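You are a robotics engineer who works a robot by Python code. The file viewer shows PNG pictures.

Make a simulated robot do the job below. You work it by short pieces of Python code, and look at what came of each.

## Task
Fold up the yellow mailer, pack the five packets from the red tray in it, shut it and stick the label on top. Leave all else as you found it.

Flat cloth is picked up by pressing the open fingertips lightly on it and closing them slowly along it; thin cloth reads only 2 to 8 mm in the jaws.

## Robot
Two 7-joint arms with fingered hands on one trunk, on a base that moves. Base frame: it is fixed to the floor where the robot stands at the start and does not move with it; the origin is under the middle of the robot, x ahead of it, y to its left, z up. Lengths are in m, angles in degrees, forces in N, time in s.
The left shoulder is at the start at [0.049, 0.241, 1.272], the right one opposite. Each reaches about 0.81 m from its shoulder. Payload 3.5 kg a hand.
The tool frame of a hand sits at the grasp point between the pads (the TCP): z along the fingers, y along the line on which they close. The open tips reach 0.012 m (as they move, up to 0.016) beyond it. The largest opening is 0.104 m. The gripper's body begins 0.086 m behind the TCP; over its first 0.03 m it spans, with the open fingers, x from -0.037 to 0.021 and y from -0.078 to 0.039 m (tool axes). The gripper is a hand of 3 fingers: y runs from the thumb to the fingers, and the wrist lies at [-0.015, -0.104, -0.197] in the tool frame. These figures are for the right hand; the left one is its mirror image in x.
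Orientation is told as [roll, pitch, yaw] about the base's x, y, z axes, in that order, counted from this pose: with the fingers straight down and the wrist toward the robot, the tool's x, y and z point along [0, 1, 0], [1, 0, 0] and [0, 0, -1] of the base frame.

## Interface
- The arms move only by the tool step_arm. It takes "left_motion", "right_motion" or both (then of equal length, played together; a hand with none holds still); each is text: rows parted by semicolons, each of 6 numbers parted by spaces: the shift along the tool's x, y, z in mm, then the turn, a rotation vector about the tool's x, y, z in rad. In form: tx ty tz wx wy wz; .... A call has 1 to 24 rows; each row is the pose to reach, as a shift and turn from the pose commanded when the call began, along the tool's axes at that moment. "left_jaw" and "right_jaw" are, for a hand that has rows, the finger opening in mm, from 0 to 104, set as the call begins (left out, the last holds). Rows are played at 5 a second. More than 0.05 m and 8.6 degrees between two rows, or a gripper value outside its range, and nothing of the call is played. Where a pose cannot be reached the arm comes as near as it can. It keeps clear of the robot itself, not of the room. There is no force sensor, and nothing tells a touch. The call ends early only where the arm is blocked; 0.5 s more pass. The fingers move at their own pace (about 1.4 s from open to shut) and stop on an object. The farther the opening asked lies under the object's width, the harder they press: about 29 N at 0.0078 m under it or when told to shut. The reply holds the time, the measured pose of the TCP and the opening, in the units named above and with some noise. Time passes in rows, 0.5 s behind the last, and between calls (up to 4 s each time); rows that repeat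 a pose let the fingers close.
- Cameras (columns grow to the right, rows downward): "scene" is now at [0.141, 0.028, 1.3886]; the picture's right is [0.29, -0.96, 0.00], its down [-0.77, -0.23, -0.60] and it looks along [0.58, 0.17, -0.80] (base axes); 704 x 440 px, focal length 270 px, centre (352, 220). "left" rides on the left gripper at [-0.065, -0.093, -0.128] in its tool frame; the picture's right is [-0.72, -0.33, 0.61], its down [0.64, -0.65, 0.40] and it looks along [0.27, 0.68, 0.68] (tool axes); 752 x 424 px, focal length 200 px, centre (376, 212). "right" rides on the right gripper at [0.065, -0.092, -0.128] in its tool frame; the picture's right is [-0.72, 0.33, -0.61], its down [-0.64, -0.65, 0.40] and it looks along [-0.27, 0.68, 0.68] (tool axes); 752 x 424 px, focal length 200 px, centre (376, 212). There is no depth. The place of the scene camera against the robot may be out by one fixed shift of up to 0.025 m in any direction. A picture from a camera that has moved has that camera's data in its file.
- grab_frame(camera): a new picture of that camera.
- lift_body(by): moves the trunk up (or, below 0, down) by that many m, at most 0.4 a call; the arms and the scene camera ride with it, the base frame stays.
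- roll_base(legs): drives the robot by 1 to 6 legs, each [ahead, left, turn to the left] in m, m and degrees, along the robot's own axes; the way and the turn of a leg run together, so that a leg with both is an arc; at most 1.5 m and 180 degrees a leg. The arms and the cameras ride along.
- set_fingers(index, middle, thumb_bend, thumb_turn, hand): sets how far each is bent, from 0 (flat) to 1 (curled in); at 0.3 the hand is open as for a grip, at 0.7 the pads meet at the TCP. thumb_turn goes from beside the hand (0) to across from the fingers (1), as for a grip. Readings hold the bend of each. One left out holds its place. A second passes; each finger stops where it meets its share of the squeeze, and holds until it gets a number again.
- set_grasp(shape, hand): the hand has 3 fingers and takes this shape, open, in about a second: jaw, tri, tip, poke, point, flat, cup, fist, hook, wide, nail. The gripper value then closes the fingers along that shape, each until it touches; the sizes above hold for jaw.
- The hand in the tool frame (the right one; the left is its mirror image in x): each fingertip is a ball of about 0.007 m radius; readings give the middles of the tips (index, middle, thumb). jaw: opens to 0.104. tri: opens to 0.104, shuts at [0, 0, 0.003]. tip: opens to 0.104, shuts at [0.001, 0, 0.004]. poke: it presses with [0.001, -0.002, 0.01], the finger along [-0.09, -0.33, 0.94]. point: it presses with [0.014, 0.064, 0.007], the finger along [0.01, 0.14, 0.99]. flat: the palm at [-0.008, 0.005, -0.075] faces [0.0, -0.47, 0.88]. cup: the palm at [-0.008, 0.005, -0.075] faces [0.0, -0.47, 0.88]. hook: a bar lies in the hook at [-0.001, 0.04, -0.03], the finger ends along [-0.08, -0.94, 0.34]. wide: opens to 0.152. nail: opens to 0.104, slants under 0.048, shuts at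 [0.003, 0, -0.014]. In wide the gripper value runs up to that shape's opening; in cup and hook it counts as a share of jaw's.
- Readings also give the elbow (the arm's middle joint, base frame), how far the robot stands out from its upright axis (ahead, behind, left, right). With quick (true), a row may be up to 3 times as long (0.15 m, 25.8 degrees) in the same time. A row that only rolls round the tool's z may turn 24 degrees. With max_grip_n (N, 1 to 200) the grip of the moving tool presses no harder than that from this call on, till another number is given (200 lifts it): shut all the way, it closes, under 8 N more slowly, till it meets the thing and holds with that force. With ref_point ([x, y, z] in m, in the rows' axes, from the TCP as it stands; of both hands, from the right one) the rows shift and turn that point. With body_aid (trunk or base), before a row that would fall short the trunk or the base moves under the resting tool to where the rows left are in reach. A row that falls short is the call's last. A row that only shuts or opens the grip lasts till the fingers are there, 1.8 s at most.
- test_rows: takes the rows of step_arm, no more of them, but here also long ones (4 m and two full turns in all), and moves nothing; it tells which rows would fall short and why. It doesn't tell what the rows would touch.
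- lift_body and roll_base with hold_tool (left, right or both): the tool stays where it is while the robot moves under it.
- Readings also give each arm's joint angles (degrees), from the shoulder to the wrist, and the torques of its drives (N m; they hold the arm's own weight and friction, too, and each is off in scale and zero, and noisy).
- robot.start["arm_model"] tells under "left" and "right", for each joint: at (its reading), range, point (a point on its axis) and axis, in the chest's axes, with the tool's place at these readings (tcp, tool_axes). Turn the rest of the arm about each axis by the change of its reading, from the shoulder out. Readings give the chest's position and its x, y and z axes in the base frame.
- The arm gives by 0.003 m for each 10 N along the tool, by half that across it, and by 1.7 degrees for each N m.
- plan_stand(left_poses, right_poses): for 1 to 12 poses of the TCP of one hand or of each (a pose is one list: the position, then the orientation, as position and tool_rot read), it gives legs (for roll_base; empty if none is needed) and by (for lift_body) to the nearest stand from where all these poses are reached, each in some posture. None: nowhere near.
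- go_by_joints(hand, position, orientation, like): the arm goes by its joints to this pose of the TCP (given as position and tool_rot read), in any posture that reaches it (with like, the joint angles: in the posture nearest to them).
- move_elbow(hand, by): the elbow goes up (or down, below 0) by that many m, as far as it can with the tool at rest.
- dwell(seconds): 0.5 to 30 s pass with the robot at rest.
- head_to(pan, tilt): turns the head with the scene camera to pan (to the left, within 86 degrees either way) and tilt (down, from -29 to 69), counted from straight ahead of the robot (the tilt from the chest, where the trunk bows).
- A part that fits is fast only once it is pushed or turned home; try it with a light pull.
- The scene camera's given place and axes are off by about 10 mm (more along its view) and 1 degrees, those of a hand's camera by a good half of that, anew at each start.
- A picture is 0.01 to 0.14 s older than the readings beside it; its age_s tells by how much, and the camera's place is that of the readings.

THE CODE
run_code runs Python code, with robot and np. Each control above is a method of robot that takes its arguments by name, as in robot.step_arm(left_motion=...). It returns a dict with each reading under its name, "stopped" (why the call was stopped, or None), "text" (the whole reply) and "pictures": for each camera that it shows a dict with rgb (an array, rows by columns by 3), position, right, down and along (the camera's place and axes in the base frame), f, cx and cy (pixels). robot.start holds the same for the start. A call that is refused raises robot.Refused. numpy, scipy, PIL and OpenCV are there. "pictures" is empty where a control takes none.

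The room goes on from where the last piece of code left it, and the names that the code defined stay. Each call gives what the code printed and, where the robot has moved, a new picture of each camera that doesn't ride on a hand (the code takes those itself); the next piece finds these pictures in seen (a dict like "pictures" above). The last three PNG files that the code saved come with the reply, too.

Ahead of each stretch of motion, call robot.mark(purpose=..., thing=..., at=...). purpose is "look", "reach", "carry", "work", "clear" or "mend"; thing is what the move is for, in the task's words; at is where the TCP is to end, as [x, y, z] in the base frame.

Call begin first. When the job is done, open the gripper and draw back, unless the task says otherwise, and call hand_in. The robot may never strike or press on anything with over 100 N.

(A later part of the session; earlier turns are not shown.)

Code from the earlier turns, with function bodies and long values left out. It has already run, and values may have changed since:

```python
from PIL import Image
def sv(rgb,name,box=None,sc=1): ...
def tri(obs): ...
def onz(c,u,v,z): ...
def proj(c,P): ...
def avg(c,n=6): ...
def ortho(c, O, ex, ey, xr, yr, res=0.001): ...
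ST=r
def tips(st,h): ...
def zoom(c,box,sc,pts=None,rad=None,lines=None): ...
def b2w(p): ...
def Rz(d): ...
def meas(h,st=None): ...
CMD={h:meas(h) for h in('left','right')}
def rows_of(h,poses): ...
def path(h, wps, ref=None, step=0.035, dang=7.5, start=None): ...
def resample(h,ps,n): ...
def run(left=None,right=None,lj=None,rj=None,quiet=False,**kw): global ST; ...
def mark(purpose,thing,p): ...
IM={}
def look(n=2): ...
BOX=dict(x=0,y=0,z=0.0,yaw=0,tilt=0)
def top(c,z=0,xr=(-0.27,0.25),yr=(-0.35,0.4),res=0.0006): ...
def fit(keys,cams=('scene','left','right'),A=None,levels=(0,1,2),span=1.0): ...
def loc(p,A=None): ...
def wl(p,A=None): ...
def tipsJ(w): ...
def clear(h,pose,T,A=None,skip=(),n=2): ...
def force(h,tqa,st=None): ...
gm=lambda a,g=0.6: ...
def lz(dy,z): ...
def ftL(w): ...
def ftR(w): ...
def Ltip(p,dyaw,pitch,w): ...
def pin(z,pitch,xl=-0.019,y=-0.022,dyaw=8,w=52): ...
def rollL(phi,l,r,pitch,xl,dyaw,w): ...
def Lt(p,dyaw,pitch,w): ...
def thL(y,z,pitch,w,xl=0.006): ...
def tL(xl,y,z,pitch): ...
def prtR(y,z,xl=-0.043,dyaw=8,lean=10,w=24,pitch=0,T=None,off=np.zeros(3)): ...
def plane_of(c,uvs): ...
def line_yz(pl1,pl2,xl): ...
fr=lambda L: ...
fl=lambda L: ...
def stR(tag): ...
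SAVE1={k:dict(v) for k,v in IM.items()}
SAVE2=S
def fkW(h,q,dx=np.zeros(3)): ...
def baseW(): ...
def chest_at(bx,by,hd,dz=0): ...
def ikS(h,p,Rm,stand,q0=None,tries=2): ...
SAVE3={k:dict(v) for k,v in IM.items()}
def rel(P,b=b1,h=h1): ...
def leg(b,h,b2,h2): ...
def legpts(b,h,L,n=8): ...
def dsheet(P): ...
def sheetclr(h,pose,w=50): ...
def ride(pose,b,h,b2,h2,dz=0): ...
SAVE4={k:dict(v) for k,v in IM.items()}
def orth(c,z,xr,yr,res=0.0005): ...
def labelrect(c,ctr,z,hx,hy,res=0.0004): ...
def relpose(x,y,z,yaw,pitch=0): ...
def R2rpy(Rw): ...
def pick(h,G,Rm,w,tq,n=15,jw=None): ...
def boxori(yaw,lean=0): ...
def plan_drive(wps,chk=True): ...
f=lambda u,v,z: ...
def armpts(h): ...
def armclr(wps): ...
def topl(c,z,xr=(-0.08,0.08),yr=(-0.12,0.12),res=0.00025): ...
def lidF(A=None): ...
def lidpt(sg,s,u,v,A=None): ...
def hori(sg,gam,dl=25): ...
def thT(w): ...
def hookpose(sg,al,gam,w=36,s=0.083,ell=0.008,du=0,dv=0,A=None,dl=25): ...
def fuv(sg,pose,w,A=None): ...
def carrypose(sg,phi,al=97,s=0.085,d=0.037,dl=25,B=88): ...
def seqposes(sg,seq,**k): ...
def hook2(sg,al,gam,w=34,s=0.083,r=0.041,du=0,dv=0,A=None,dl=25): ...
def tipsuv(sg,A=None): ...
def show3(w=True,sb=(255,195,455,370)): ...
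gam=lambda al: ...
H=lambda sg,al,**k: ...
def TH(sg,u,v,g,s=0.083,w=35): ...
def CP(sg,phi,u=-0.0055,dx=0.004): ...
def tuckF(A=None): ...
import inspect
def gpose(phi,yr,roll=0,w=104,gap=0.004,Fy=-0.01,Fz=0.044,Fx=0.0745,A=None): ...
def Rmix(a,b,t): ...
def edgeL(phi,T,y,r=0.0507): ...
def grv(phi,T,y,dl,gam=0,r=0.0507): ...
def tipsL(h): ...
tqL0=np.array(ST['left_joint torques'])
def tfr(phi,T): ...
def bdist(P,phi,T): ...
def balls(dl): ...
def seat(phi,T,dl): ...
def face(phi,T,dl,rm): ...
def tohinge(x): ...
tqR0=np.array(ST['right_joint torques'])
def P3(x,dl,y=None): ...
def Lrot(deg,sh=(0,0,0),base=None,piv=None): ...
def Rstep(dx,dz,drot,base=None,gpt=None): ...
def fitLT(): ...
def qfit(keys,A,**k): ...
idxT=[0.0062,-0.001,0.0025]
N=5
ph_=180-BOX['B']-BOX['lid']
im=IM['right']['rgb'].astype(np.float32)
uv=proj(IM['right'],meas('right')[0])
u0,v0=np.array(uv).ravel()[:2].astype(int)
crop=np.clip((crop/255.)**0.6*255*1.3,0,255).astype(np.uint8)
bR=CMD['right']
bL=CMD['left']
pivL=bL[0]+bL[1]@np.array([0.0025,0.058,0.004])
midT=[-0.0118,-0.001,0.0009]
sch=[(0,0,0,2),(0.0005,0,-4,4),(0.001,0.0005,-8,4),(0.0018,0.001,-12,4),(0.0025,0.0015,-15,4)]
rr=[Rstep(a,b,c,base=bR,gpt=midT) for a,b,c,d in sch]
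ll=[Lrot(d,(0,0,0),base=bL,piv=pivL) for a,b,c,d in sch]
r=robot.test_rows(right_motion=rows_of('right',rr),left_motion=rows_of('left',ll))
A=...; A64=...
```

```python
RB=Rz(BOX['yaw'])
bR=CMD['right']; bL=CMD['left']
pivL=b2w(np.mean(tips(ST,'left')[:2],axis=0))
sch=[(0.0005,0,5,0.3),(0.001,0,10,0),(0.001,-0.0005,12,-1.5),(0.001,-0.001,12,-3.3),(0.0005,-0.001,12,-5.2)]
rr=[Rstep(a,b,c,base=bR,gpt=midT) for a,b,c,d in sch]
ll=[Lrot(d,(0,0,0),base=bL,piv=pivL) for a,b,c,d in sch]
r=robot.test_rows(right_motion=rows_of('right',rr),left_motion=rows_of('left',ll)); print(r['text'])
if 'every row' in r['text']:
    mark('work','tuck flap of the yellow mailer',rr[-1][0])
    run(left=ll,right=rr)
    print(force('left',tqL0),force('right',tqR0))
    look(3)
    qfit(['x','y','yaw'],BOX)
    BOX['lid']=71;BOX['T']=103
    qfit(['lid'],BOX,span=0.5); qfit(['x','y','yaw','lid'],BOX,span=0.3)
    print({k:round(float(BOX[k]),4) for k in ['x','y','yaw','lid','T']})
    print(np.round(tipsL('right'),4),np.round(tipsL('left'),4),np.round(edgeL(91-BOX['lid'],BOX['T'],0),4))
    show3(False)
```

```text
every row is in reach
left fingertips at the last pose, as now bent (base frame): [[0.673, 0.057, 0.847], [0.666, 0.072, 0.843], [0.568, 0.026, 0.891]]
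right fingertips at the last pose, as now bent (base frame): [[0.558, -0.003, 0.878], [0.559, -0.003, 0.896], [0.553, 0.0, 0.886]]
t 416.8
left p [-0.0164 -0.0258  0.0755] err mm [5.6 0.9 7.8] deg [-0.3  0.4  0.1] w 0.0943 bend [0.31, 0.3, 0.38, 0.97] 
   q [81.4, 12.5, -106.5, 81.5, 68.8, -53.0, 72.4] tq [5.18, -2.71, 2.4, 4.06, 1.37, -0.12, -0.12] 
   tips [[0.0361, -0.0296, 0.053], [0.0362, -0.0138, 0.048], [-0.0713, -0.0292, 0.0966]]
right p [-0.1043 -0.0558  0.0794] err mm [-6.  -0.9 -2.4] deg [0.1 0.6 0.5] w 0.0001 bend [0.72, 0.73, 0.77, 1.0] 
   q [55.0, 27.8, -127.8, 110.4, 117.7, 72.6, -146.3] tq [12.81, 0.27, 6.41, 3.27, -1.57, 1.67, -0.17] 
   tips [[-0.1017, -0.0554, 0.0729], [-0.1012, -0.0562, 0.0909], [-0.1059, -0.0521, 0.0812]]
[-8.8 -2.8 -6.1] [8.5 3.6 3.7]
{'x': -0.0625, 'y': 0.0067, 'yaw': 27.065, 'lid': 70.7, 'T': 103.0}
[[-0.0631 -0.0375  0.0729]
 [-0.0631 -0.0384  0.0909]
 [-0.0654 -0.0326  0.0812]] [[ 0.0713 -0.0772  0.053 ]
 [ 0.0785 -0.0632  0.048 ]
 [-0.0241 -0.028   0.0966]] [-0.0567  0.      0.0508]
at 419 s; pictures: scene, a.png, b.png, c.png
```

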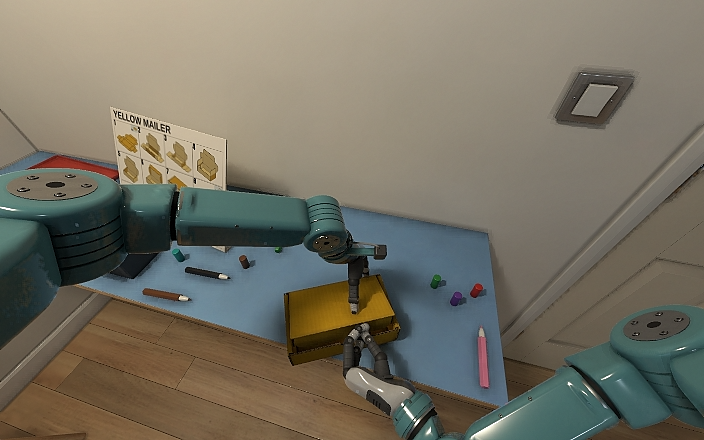

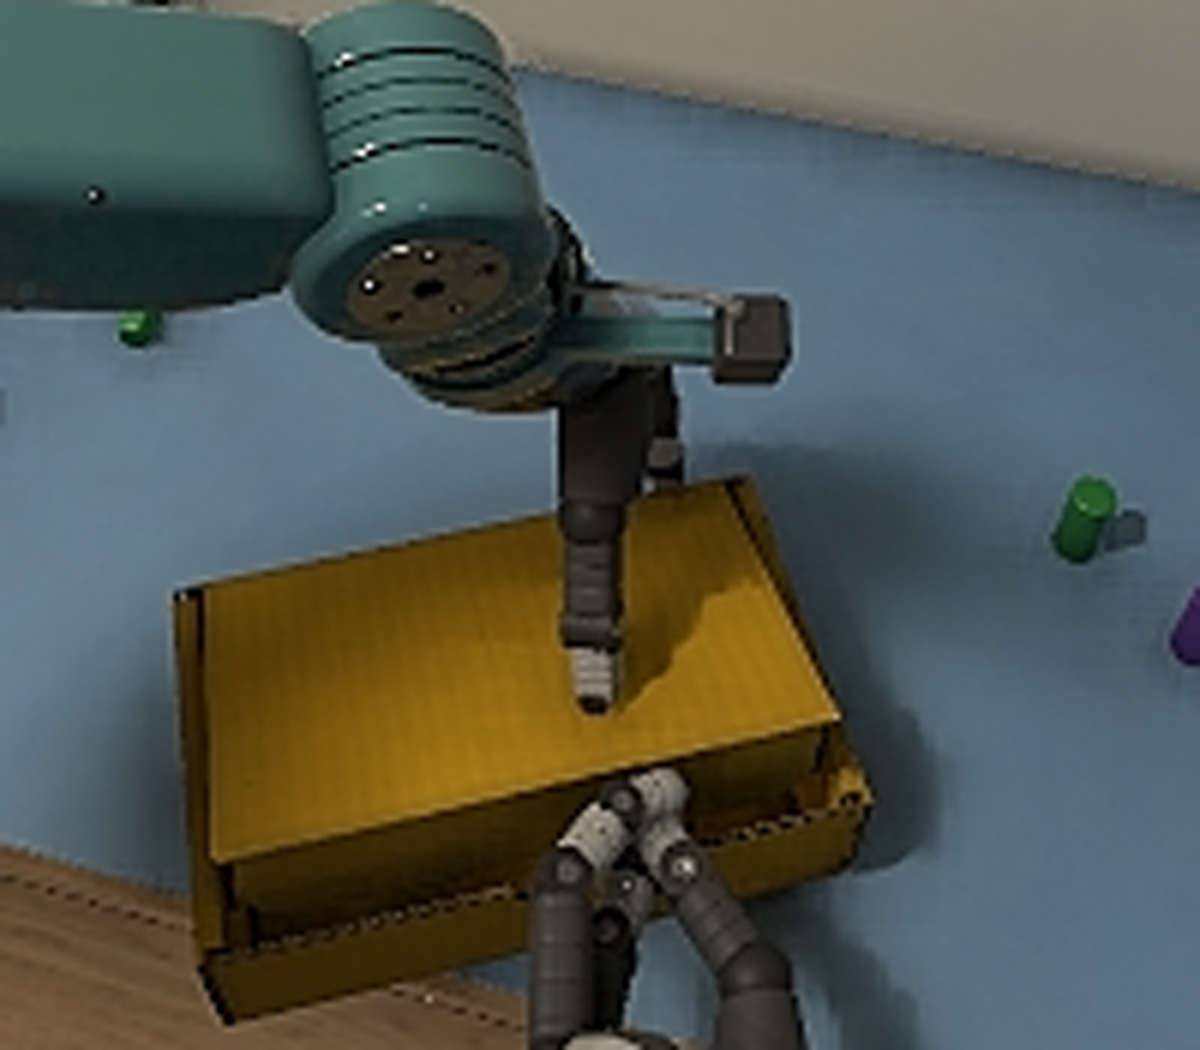

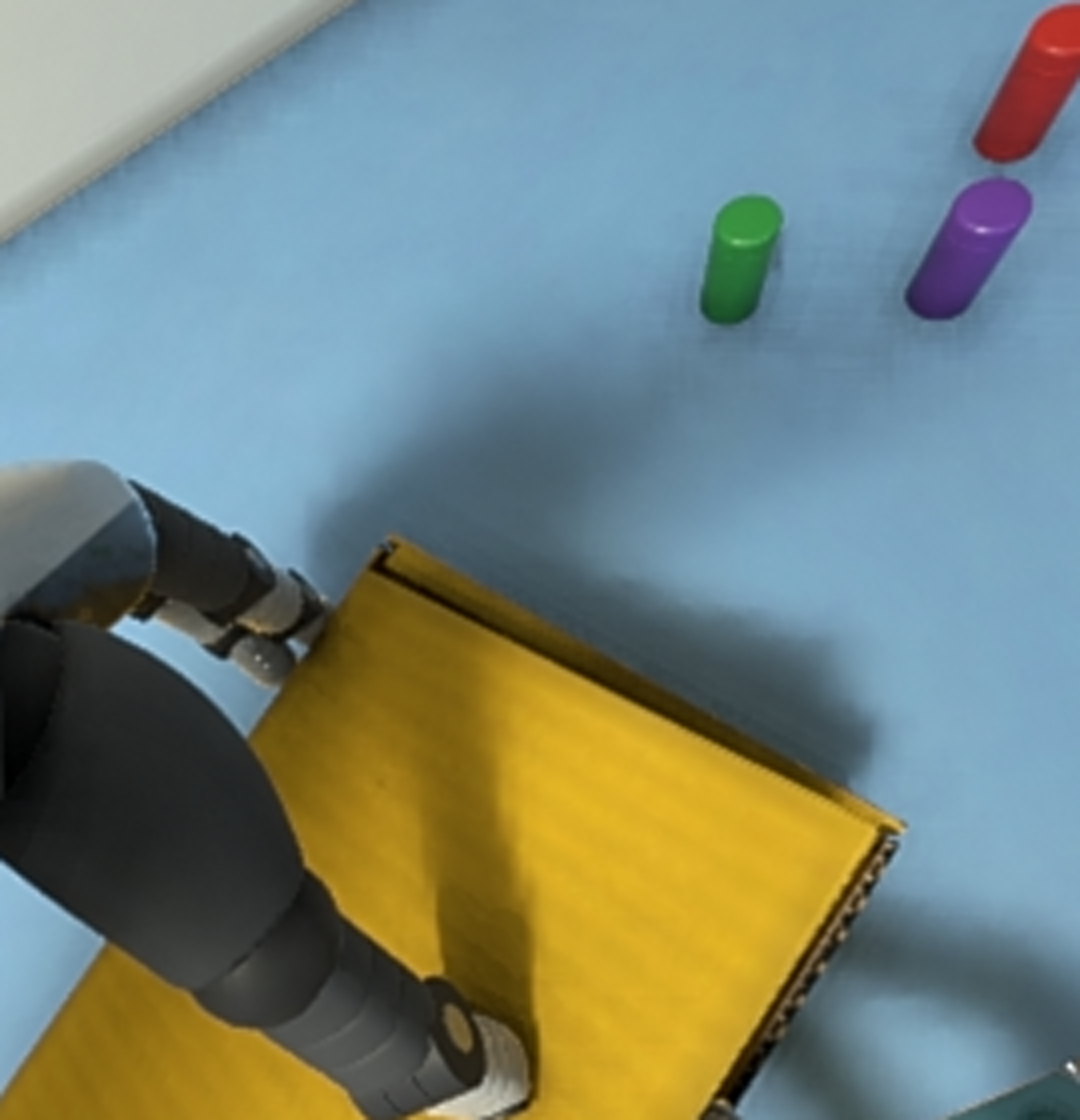

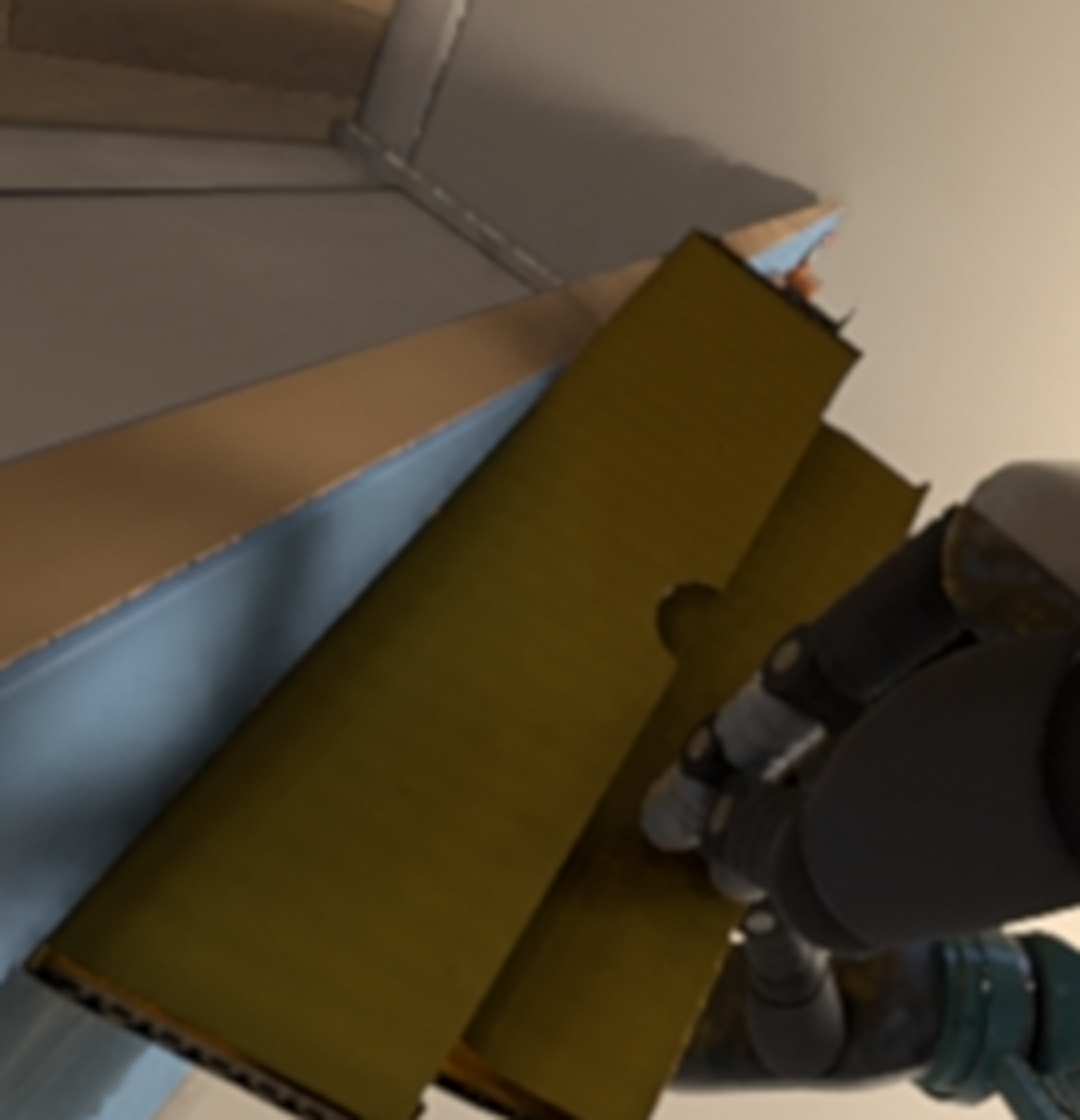

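```python
RB=Rz(BOX['yaw'])
bR=CMD['right']; bL=CMD['left']
pivL=b2w(np.mean(tips(ST,'left')[:2],axis=0))
N=9
angs=[-0.8,-2,-4,-6.5,-9,-11.5,-13.5,-15.3,-16.5]
ll=[Lrot(a,(0.006*min(1,(i+1)/3),0,0),base=bL,piv=pivL) for i,a in enumerate(angs)]
print('thumb cmd',[np.round(loc(p_+R_@np.array(ST['left_fingertips'][2])),4).tolist() for p_,R_ in [bL,ll[4],ll[-1]]])
Rpush=Rz(18-BOX['yaw'])@hori(-1,0,15)
ppre=wl(np.array([-0.088,0.012,0.04]))
rr=[Rstep(-0.005,0.001,0,base=bR,gpt=midT),Rstep(-0.012,0.001,0,base=bR,gpt=midT),Rstep(-0.022,0.0,-1,base=bR,gpt=midT)]
rr+=path('right',[(wl(np.array([-0.09,-0.022,0.066])),Rmix(rr[-1][1],Rpush,0.4)),(ppre,Rpush)],start=rr[-1],step=0.015)
print(len(rr))
rr=resample(rr,N) if len(rr)!=N else rr
for ps_ in rr: print(np.round(loc(ps_[0]),3),clear('right',ps_,tipsJ(0),BOX,(),1))
r=robot.test_rows(right_motion=rows_of('right',rr),left_motion=rows_of('left',ll)); print(r['text'])
```

```text
thumb cmd [[-0.0297, -0.0261, 0.0884], [-0.0283, -0.0261, 0.0716], [-0.0301, -0.0261, 0.0572]]
8
Traceback (most recent call last):
  File "code228", line 14, in <module>
    rr=resample(rr,N) if len(rr)!=N else rr
       ~~~~~~~~^^^^^^
TypeError: resample() missing 1 required positional argument: 'n'
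at 419 s; pictures: none, as the robot has not moved
```

```python
rr=[Rstep(-0.005,0.001,0,base=bR,gpt=midT),Rstep(-0.012,0.001,0,base=bR,gpt=midT),Rstep(-0.022,0.0,-1,base=bR,gpt=midT)]
rr+=path('right',[(wl(np.array([-0.09,-0.022,0.066])),Rmix(rr[-1][1],Rpush,0.4)),(ppre,Rpush)],start=rr[-1],step=0.0125)
print(len(rr))
while len(rr)<N: rr.append(rr[-1])
while len(ll)<len(rr): ll.append(ll[-1])
for ps_ in rr: print(np.round(loc(ps_[0]),3),clear('right',ps_,tipsJ(0),BOX,(),1))
r=robot.test_rows(right_motion=rows_of('right',rr),left_motion=rows_of('left',ll)); print(r['text'])
if 'every row' in r['text']:
    mark('work','lid of the yellow mailer',ll[-1][0])
    run(left=ll,right=rr)
    print(force('left',tqL0),force('right',tqR0))
    look(3)
    BOX['lid']=89;BOX['T']=90
    qfit(['x','y','yaw'],BOX)
    qfit(['lid'],BOX,span=0.5); qfit(['x','y','yaw','lid'],BOX,span=0.3)
    print({k:round(float(BOX[k]),4) for k in ['x','y','yaw','lid','T']})
    print(np.round(tipsL('right'),4),np.round(tipsL('left'),4))
    show3(False)
```

```text
9
[-0.065 -0.039  0.083] [(-1.0, 'mid', 'T')]
[-0.072 -0.039  0.083] [(5.9, 'mid', 'T')]
[-0.082 -0.039  0.082] [(14.5, 'idx', 'F')]
[-0.086 -0.03   0.074] [(12.5, 'idx', 'F')]
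[-0.09  -0.022  0.066] [(14.3, 'idx', 'F')]
[-0.09  -0.013  0.06 ] [(13.8, 'mid', 'F')]
[-0.089 -0.005  0.053] [(12.6, 'mid', 'F')]
[-0.089  0.003  0.046] [(9.0, 'mid', 'F')]
[-0.088  0.012  0.04 ] [(8.5, 'mid', 'F')]
every row is in reach
left fingertips at the last pose, as now bent (base frame): [[0.679, 0.063, 0.845], [0.673, 0.078, 0.843], [0.569, 0.026, 0.859]]
right fingertips at the last pose, as now bent (base frame): [[0.502, 0.013, 0.836], [0.504, 0.015, 0.854], [0.497, 0.016, 0.845]]
t 423.1
left p [-0.0174 -0.0271  0.0562] err mm [ 1.6 -2.   4.5] deg [-0.4  0.9  0.2] w 0.092 bend [0.3, 0.3, 0.38, 0.97] 
   q [80.1, 11.4, -112.2, 90.6, 41.0, -57.0, 93.9] tq [7.39, -0.42, 2.95, 0.2, -0.07, -0.03, -0.13] 
   tips [[0.0411, -0.029, 0.0473], [0.04, -0.0125, 0.0441], [-0.0743, -0.0319, 0.0627]]
right p [-0.1478 -0.0229  0.04  ] err mm [-1.5 -0.3 -0. ] deg [0.2 0.1 0. ] w 0.0001 bend [0.72, 0.72, 0.77, 1.0] 
   q [49.5, 20.5, -127.2, 104.2, 121.3, 70.6, -146.7] tq [7.82, -1.13, 2.78, 4.23, -0.67, 0.36, 0.14] 
   tips [[-0.1458, -0.0226, 0.0332], [-0.1421, -0.0214, 0.0522], [-0.1495, -0.0192, 0.0418]]
[  1.5  -1.3 -10.4] [ 0.6  3.5 -2.3]
{'x': -0.0645, 'y': 0.0078, 'yaw': 27.415, 'lid': 90.5, 'T': 90.0}
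[[-0.0862  0.0104  0.0332]
 [-0.0823  0.0098  0.0522]
 [-0.0879  0.0152  0.0418]] [[ 0.0768 -0.0813  0.0473]
 [ 0.0834 -0.0661  0.0441]
 [-0.0269 -0.0307  0.0627]]
at 425 s; pictures: scene, a.png, b.png, c.png
```

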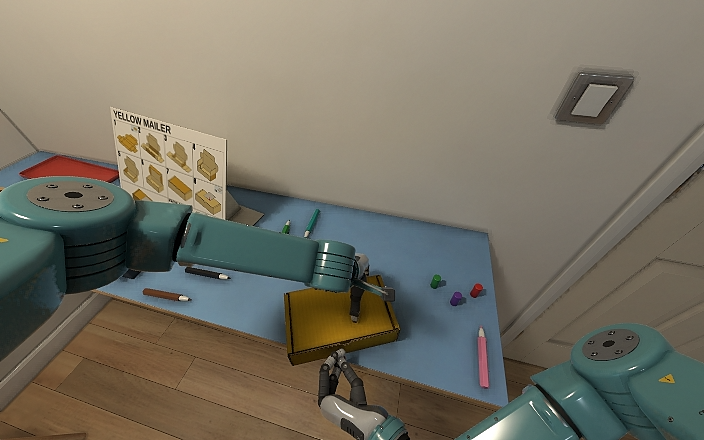

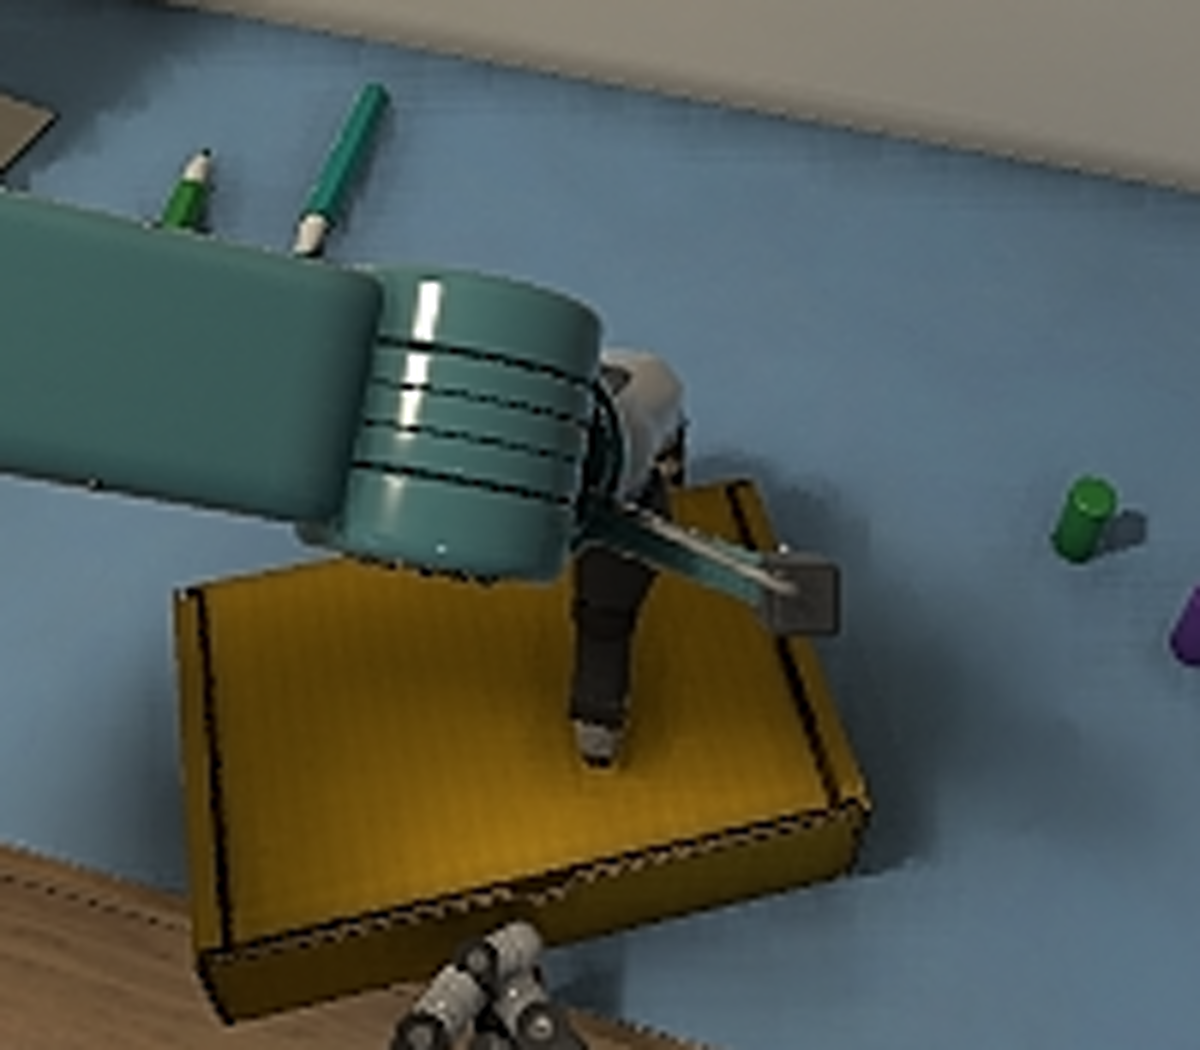

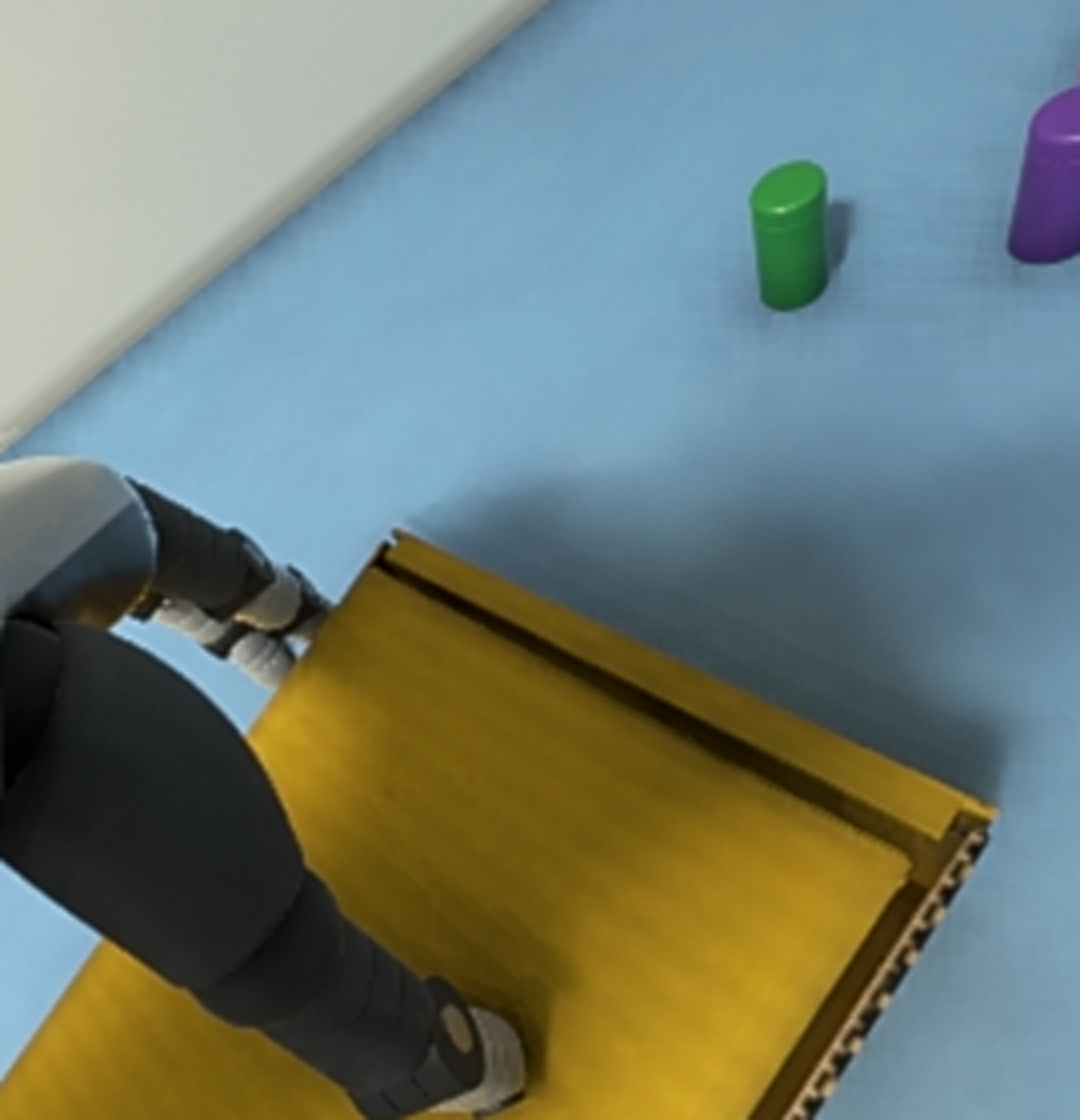

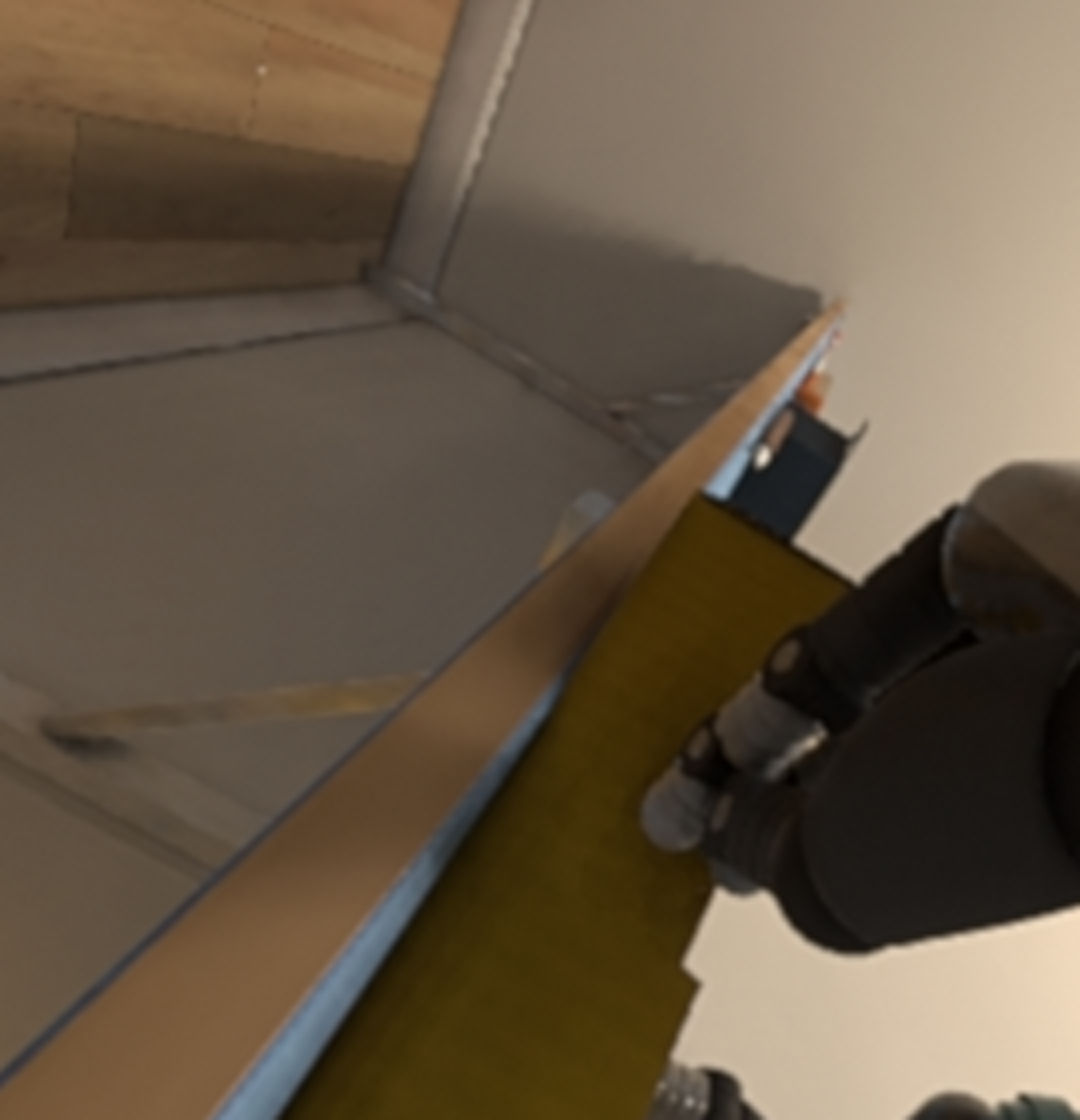

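```python
RB=Rz(BOX['yaw'])
pL_,RL__=CMD['left']
ll=[(pL_+np.array([0,0,0.006]),RL__),(pL_+np.array([0,0,0.016])+RB@np.array([0.001,0,0]),RL__),(pL_+np.array([0,0,0.034])+RB@np.array([0.002,0.003,0]),RL__),(pL_+np.array([0,0,0.055])+RB@np.array([0.002,0.012,0]),RL__)]
mark('clear','lid of the yellow mailer',ll[-1][0])
run(left=ll)
look(4)
qfit(['x','y','yaw'],BOX); qfit(['lid'],BOX,span=0.6)
print({k:round(float(BOX[k]),4) for k in ['x','y','yaw','lid','T']})
show3(False)
```

```text
t 427.2
left p [-0.0226 -0.0137  0.1056] err mm [ 0.1 -0.2 -1.1] deg [-0.2  0.1  0.2] w 0.102 bend [0.3, 0.3, 0.3, 0.97] 
   q [86.2, 15.7, -110.4, 100.0, 44.1, -61.5, 94.3] tq [9.45, -0.34, 7.26, 0.42, -0.54, 0.1, 0.07] 
   tips [[0.036, -0.0156, 0.0975], [0.0349, 0.0009, 0.0944], [-0.0827, -0.0181, 0.111]]
{'x': -0.064, 'y': 0.0073, 'yaw': 27.065, 'lid': 90.5, 'T': 90.0}
at 427 s; pictures: scene, a.png, b.png, c.png
```

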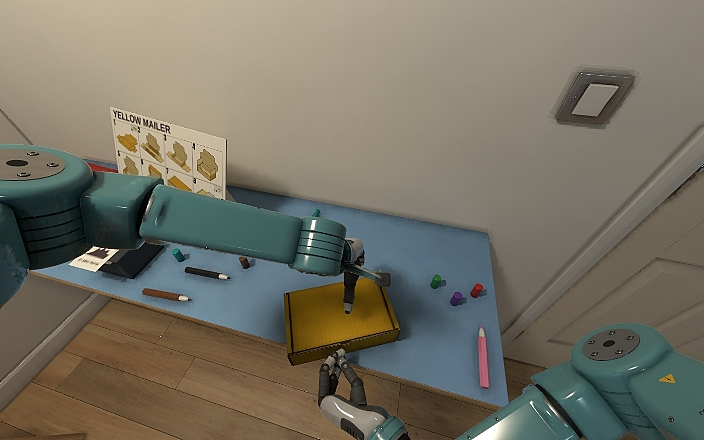

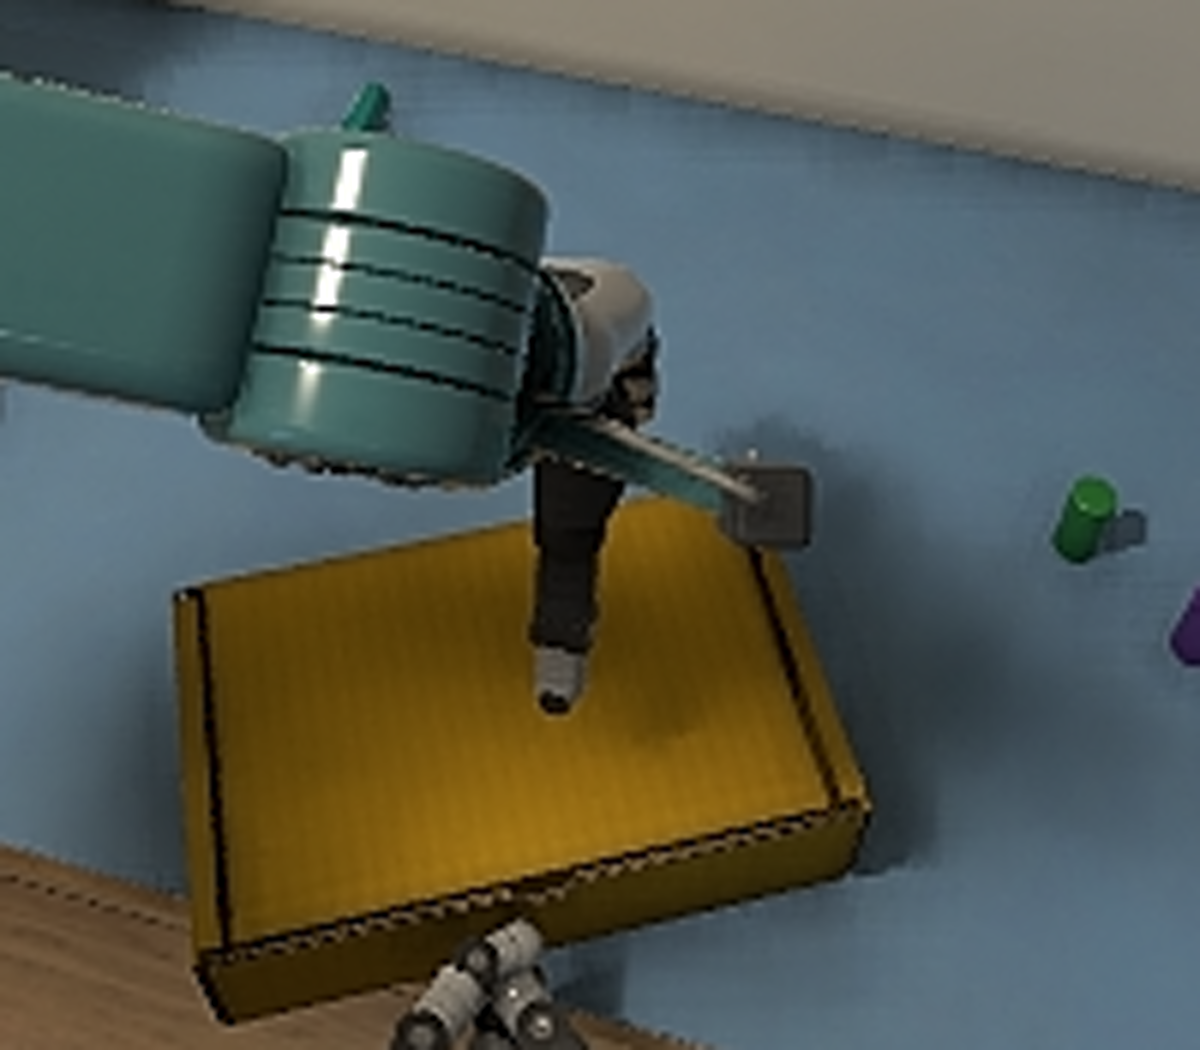

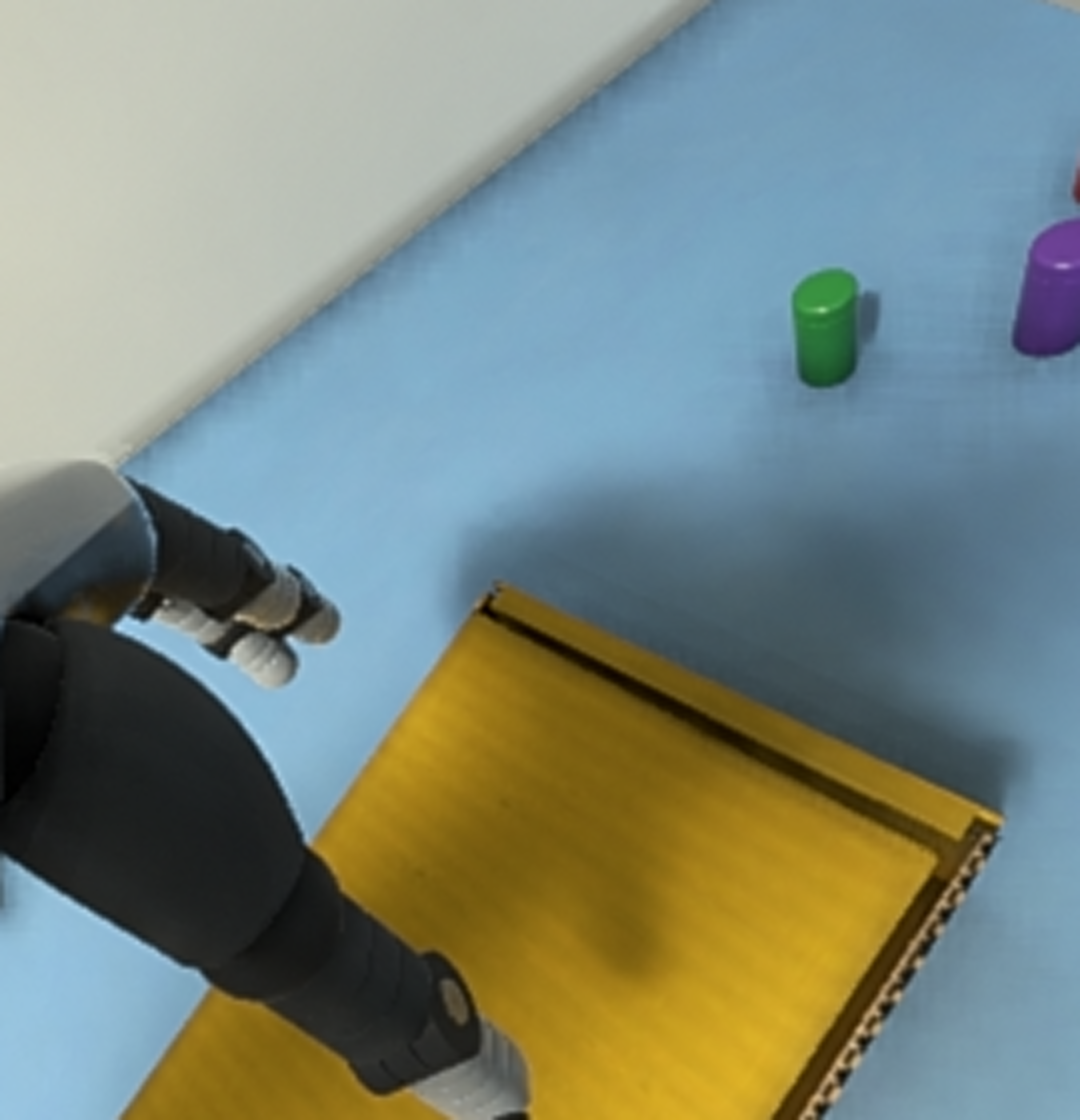

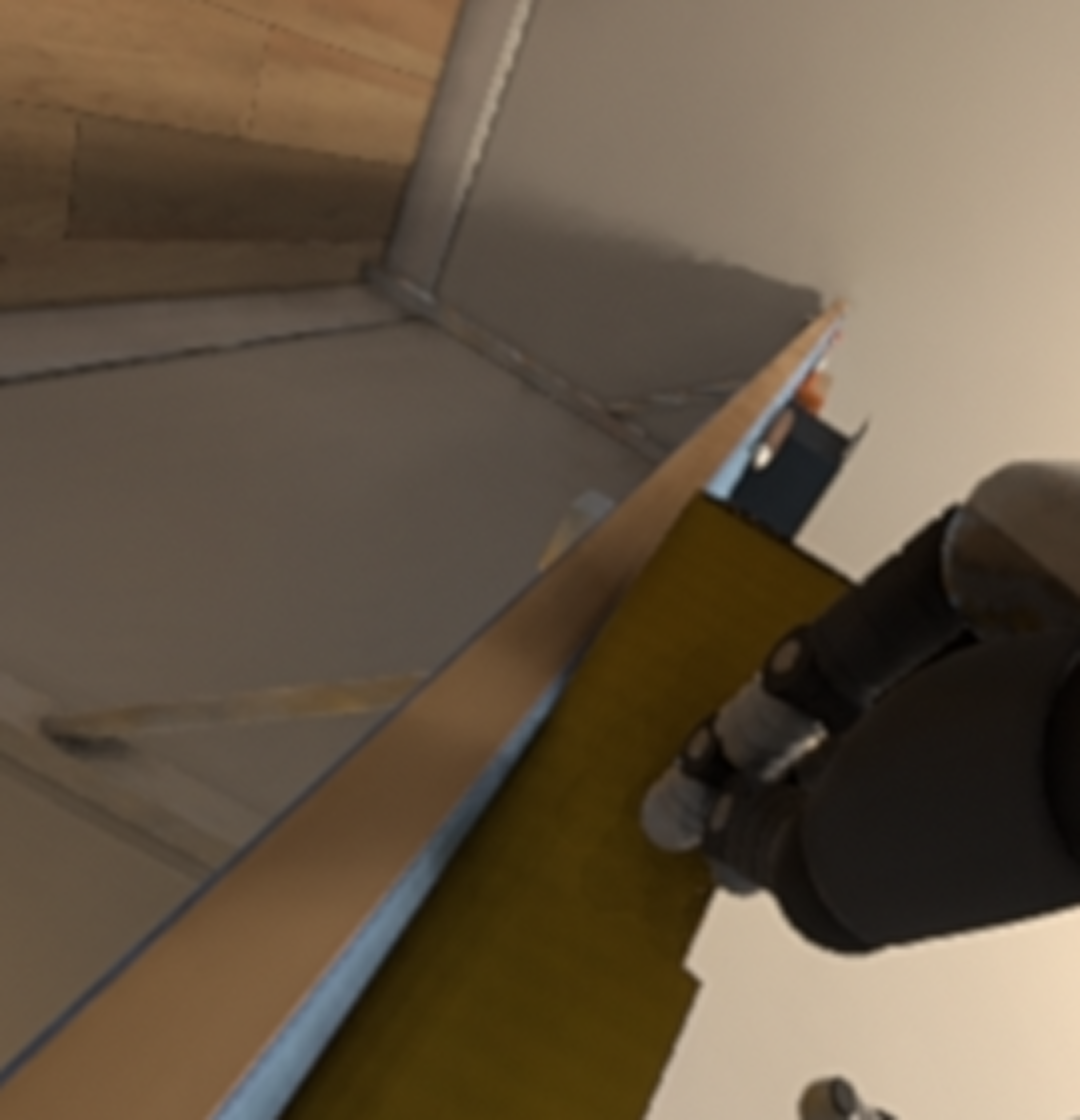

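```python
SAVE5={c:dict(IM[c]) for c in IM}
print(SAVE3.keys(), SAVE2.keys(), SAVE1.keys(), SAVE4.keys())
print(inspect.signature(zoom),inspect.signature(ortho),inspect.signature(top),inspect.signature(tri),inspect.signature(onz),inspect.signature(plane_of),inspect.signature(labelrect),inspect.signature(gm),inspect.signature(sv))
def cropat(c,P,hw,hh_,sc,gam=1.0,gain=1.0):
    uv=np.array(proj(c,np.array(P))).ravel(); im=np.asarray(c['rgb']).astype(np.float32)
    u0,v0=int(uv[0])-hw,int(uv[1])-hh_
    cr=Image.fromarray(np.clip((im/255.)**gam*255*gain,0,255).astype(np.uint8)).crop((u0,v0,u0+2*hw,v0+2*hh_))
    return cr.resize((2*hw*sc,2*hh_*sc),Image.BICUBIC),(u0,v0,sc)
for nm_,S_ in [('S1',SAVE1),('S2',SAVE2),('S3',SAVE3),('S4',SAVE4),('S5',SAVE5)]:
    for c in S_:
        try:
            P=np.array([-0.04,0.6,0.06]); cc_=S_[c]
            print(nm_,c,np.round(cc_['position'],3),np.round(np.array(proj(cc_,P)).ravel()),round(float((P-cc_['position'])@cc_['along']),3))
        except Exception as e: print(nm_,c,e)
```

```text
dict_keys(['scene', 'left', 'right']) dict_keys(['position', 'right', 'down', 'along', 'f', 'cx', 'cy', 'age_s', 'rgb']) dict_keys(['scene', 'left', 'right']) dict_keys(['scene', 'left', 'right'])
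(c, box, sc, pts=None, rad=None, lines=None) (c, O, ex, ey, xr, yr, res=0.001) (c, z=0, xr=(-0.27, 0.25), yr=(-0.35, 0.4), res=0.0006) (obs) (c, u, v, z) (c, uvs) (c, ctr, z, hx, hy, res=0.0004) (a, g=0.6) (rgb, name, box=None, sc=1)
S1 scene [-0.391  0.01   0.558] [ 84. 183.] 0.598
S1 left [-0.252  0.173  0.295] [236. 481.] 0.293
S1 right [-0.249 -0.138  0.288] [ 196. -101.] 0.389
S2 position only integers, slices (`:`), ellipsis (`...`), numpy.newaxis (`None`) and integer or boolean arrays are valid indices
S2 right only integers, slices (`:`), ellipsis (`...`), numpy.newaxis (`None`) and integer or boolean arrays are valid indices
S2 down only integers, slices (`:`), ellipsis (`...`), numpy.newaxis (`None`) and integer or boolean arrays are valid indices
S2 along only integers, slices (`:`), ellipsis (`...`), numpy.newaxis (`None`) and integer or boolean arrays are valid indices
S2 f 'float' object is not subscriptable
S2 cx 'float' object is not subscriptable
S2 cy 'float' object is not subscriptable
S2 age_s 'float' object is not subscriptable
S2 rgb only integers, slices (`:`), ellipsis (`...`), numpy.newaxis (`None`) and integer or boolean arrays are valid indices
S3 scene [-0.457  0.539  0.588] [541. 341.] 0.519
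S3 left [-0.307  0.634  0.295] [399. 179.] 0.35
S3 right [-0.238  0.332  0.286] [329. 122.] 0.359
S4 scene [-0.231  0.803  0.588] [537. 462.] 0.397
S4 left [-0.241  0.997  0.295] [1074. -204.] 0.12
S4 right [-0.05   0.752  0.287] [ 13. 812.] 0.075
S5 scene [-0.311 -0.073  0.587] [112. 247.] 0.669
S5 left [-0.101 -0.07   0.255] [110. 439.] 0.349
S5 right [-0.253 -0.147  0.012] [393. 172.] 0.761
at 427 s; pictures: none, as the robot has not moved
```

```python
PLb=[-0.04,0.6,0.06]
a_,oa=cropat(SAVE3['scene'],PLb,55,50,10); a_.save('a.png')
b2,ob=cropat(SAVE3['left'],PLb,55,50,10); b2.save('b.png')
c_,oc_=cropat(SAVE3['right'],PLb,55,50,10); c_.save('c.png')
print(oa,ob,oc_)
```

```text
(486, 291, 10) (343, 129, 10) (273, 71, 10)
at 427 s; pictures: a.png, b.png, c.png
```

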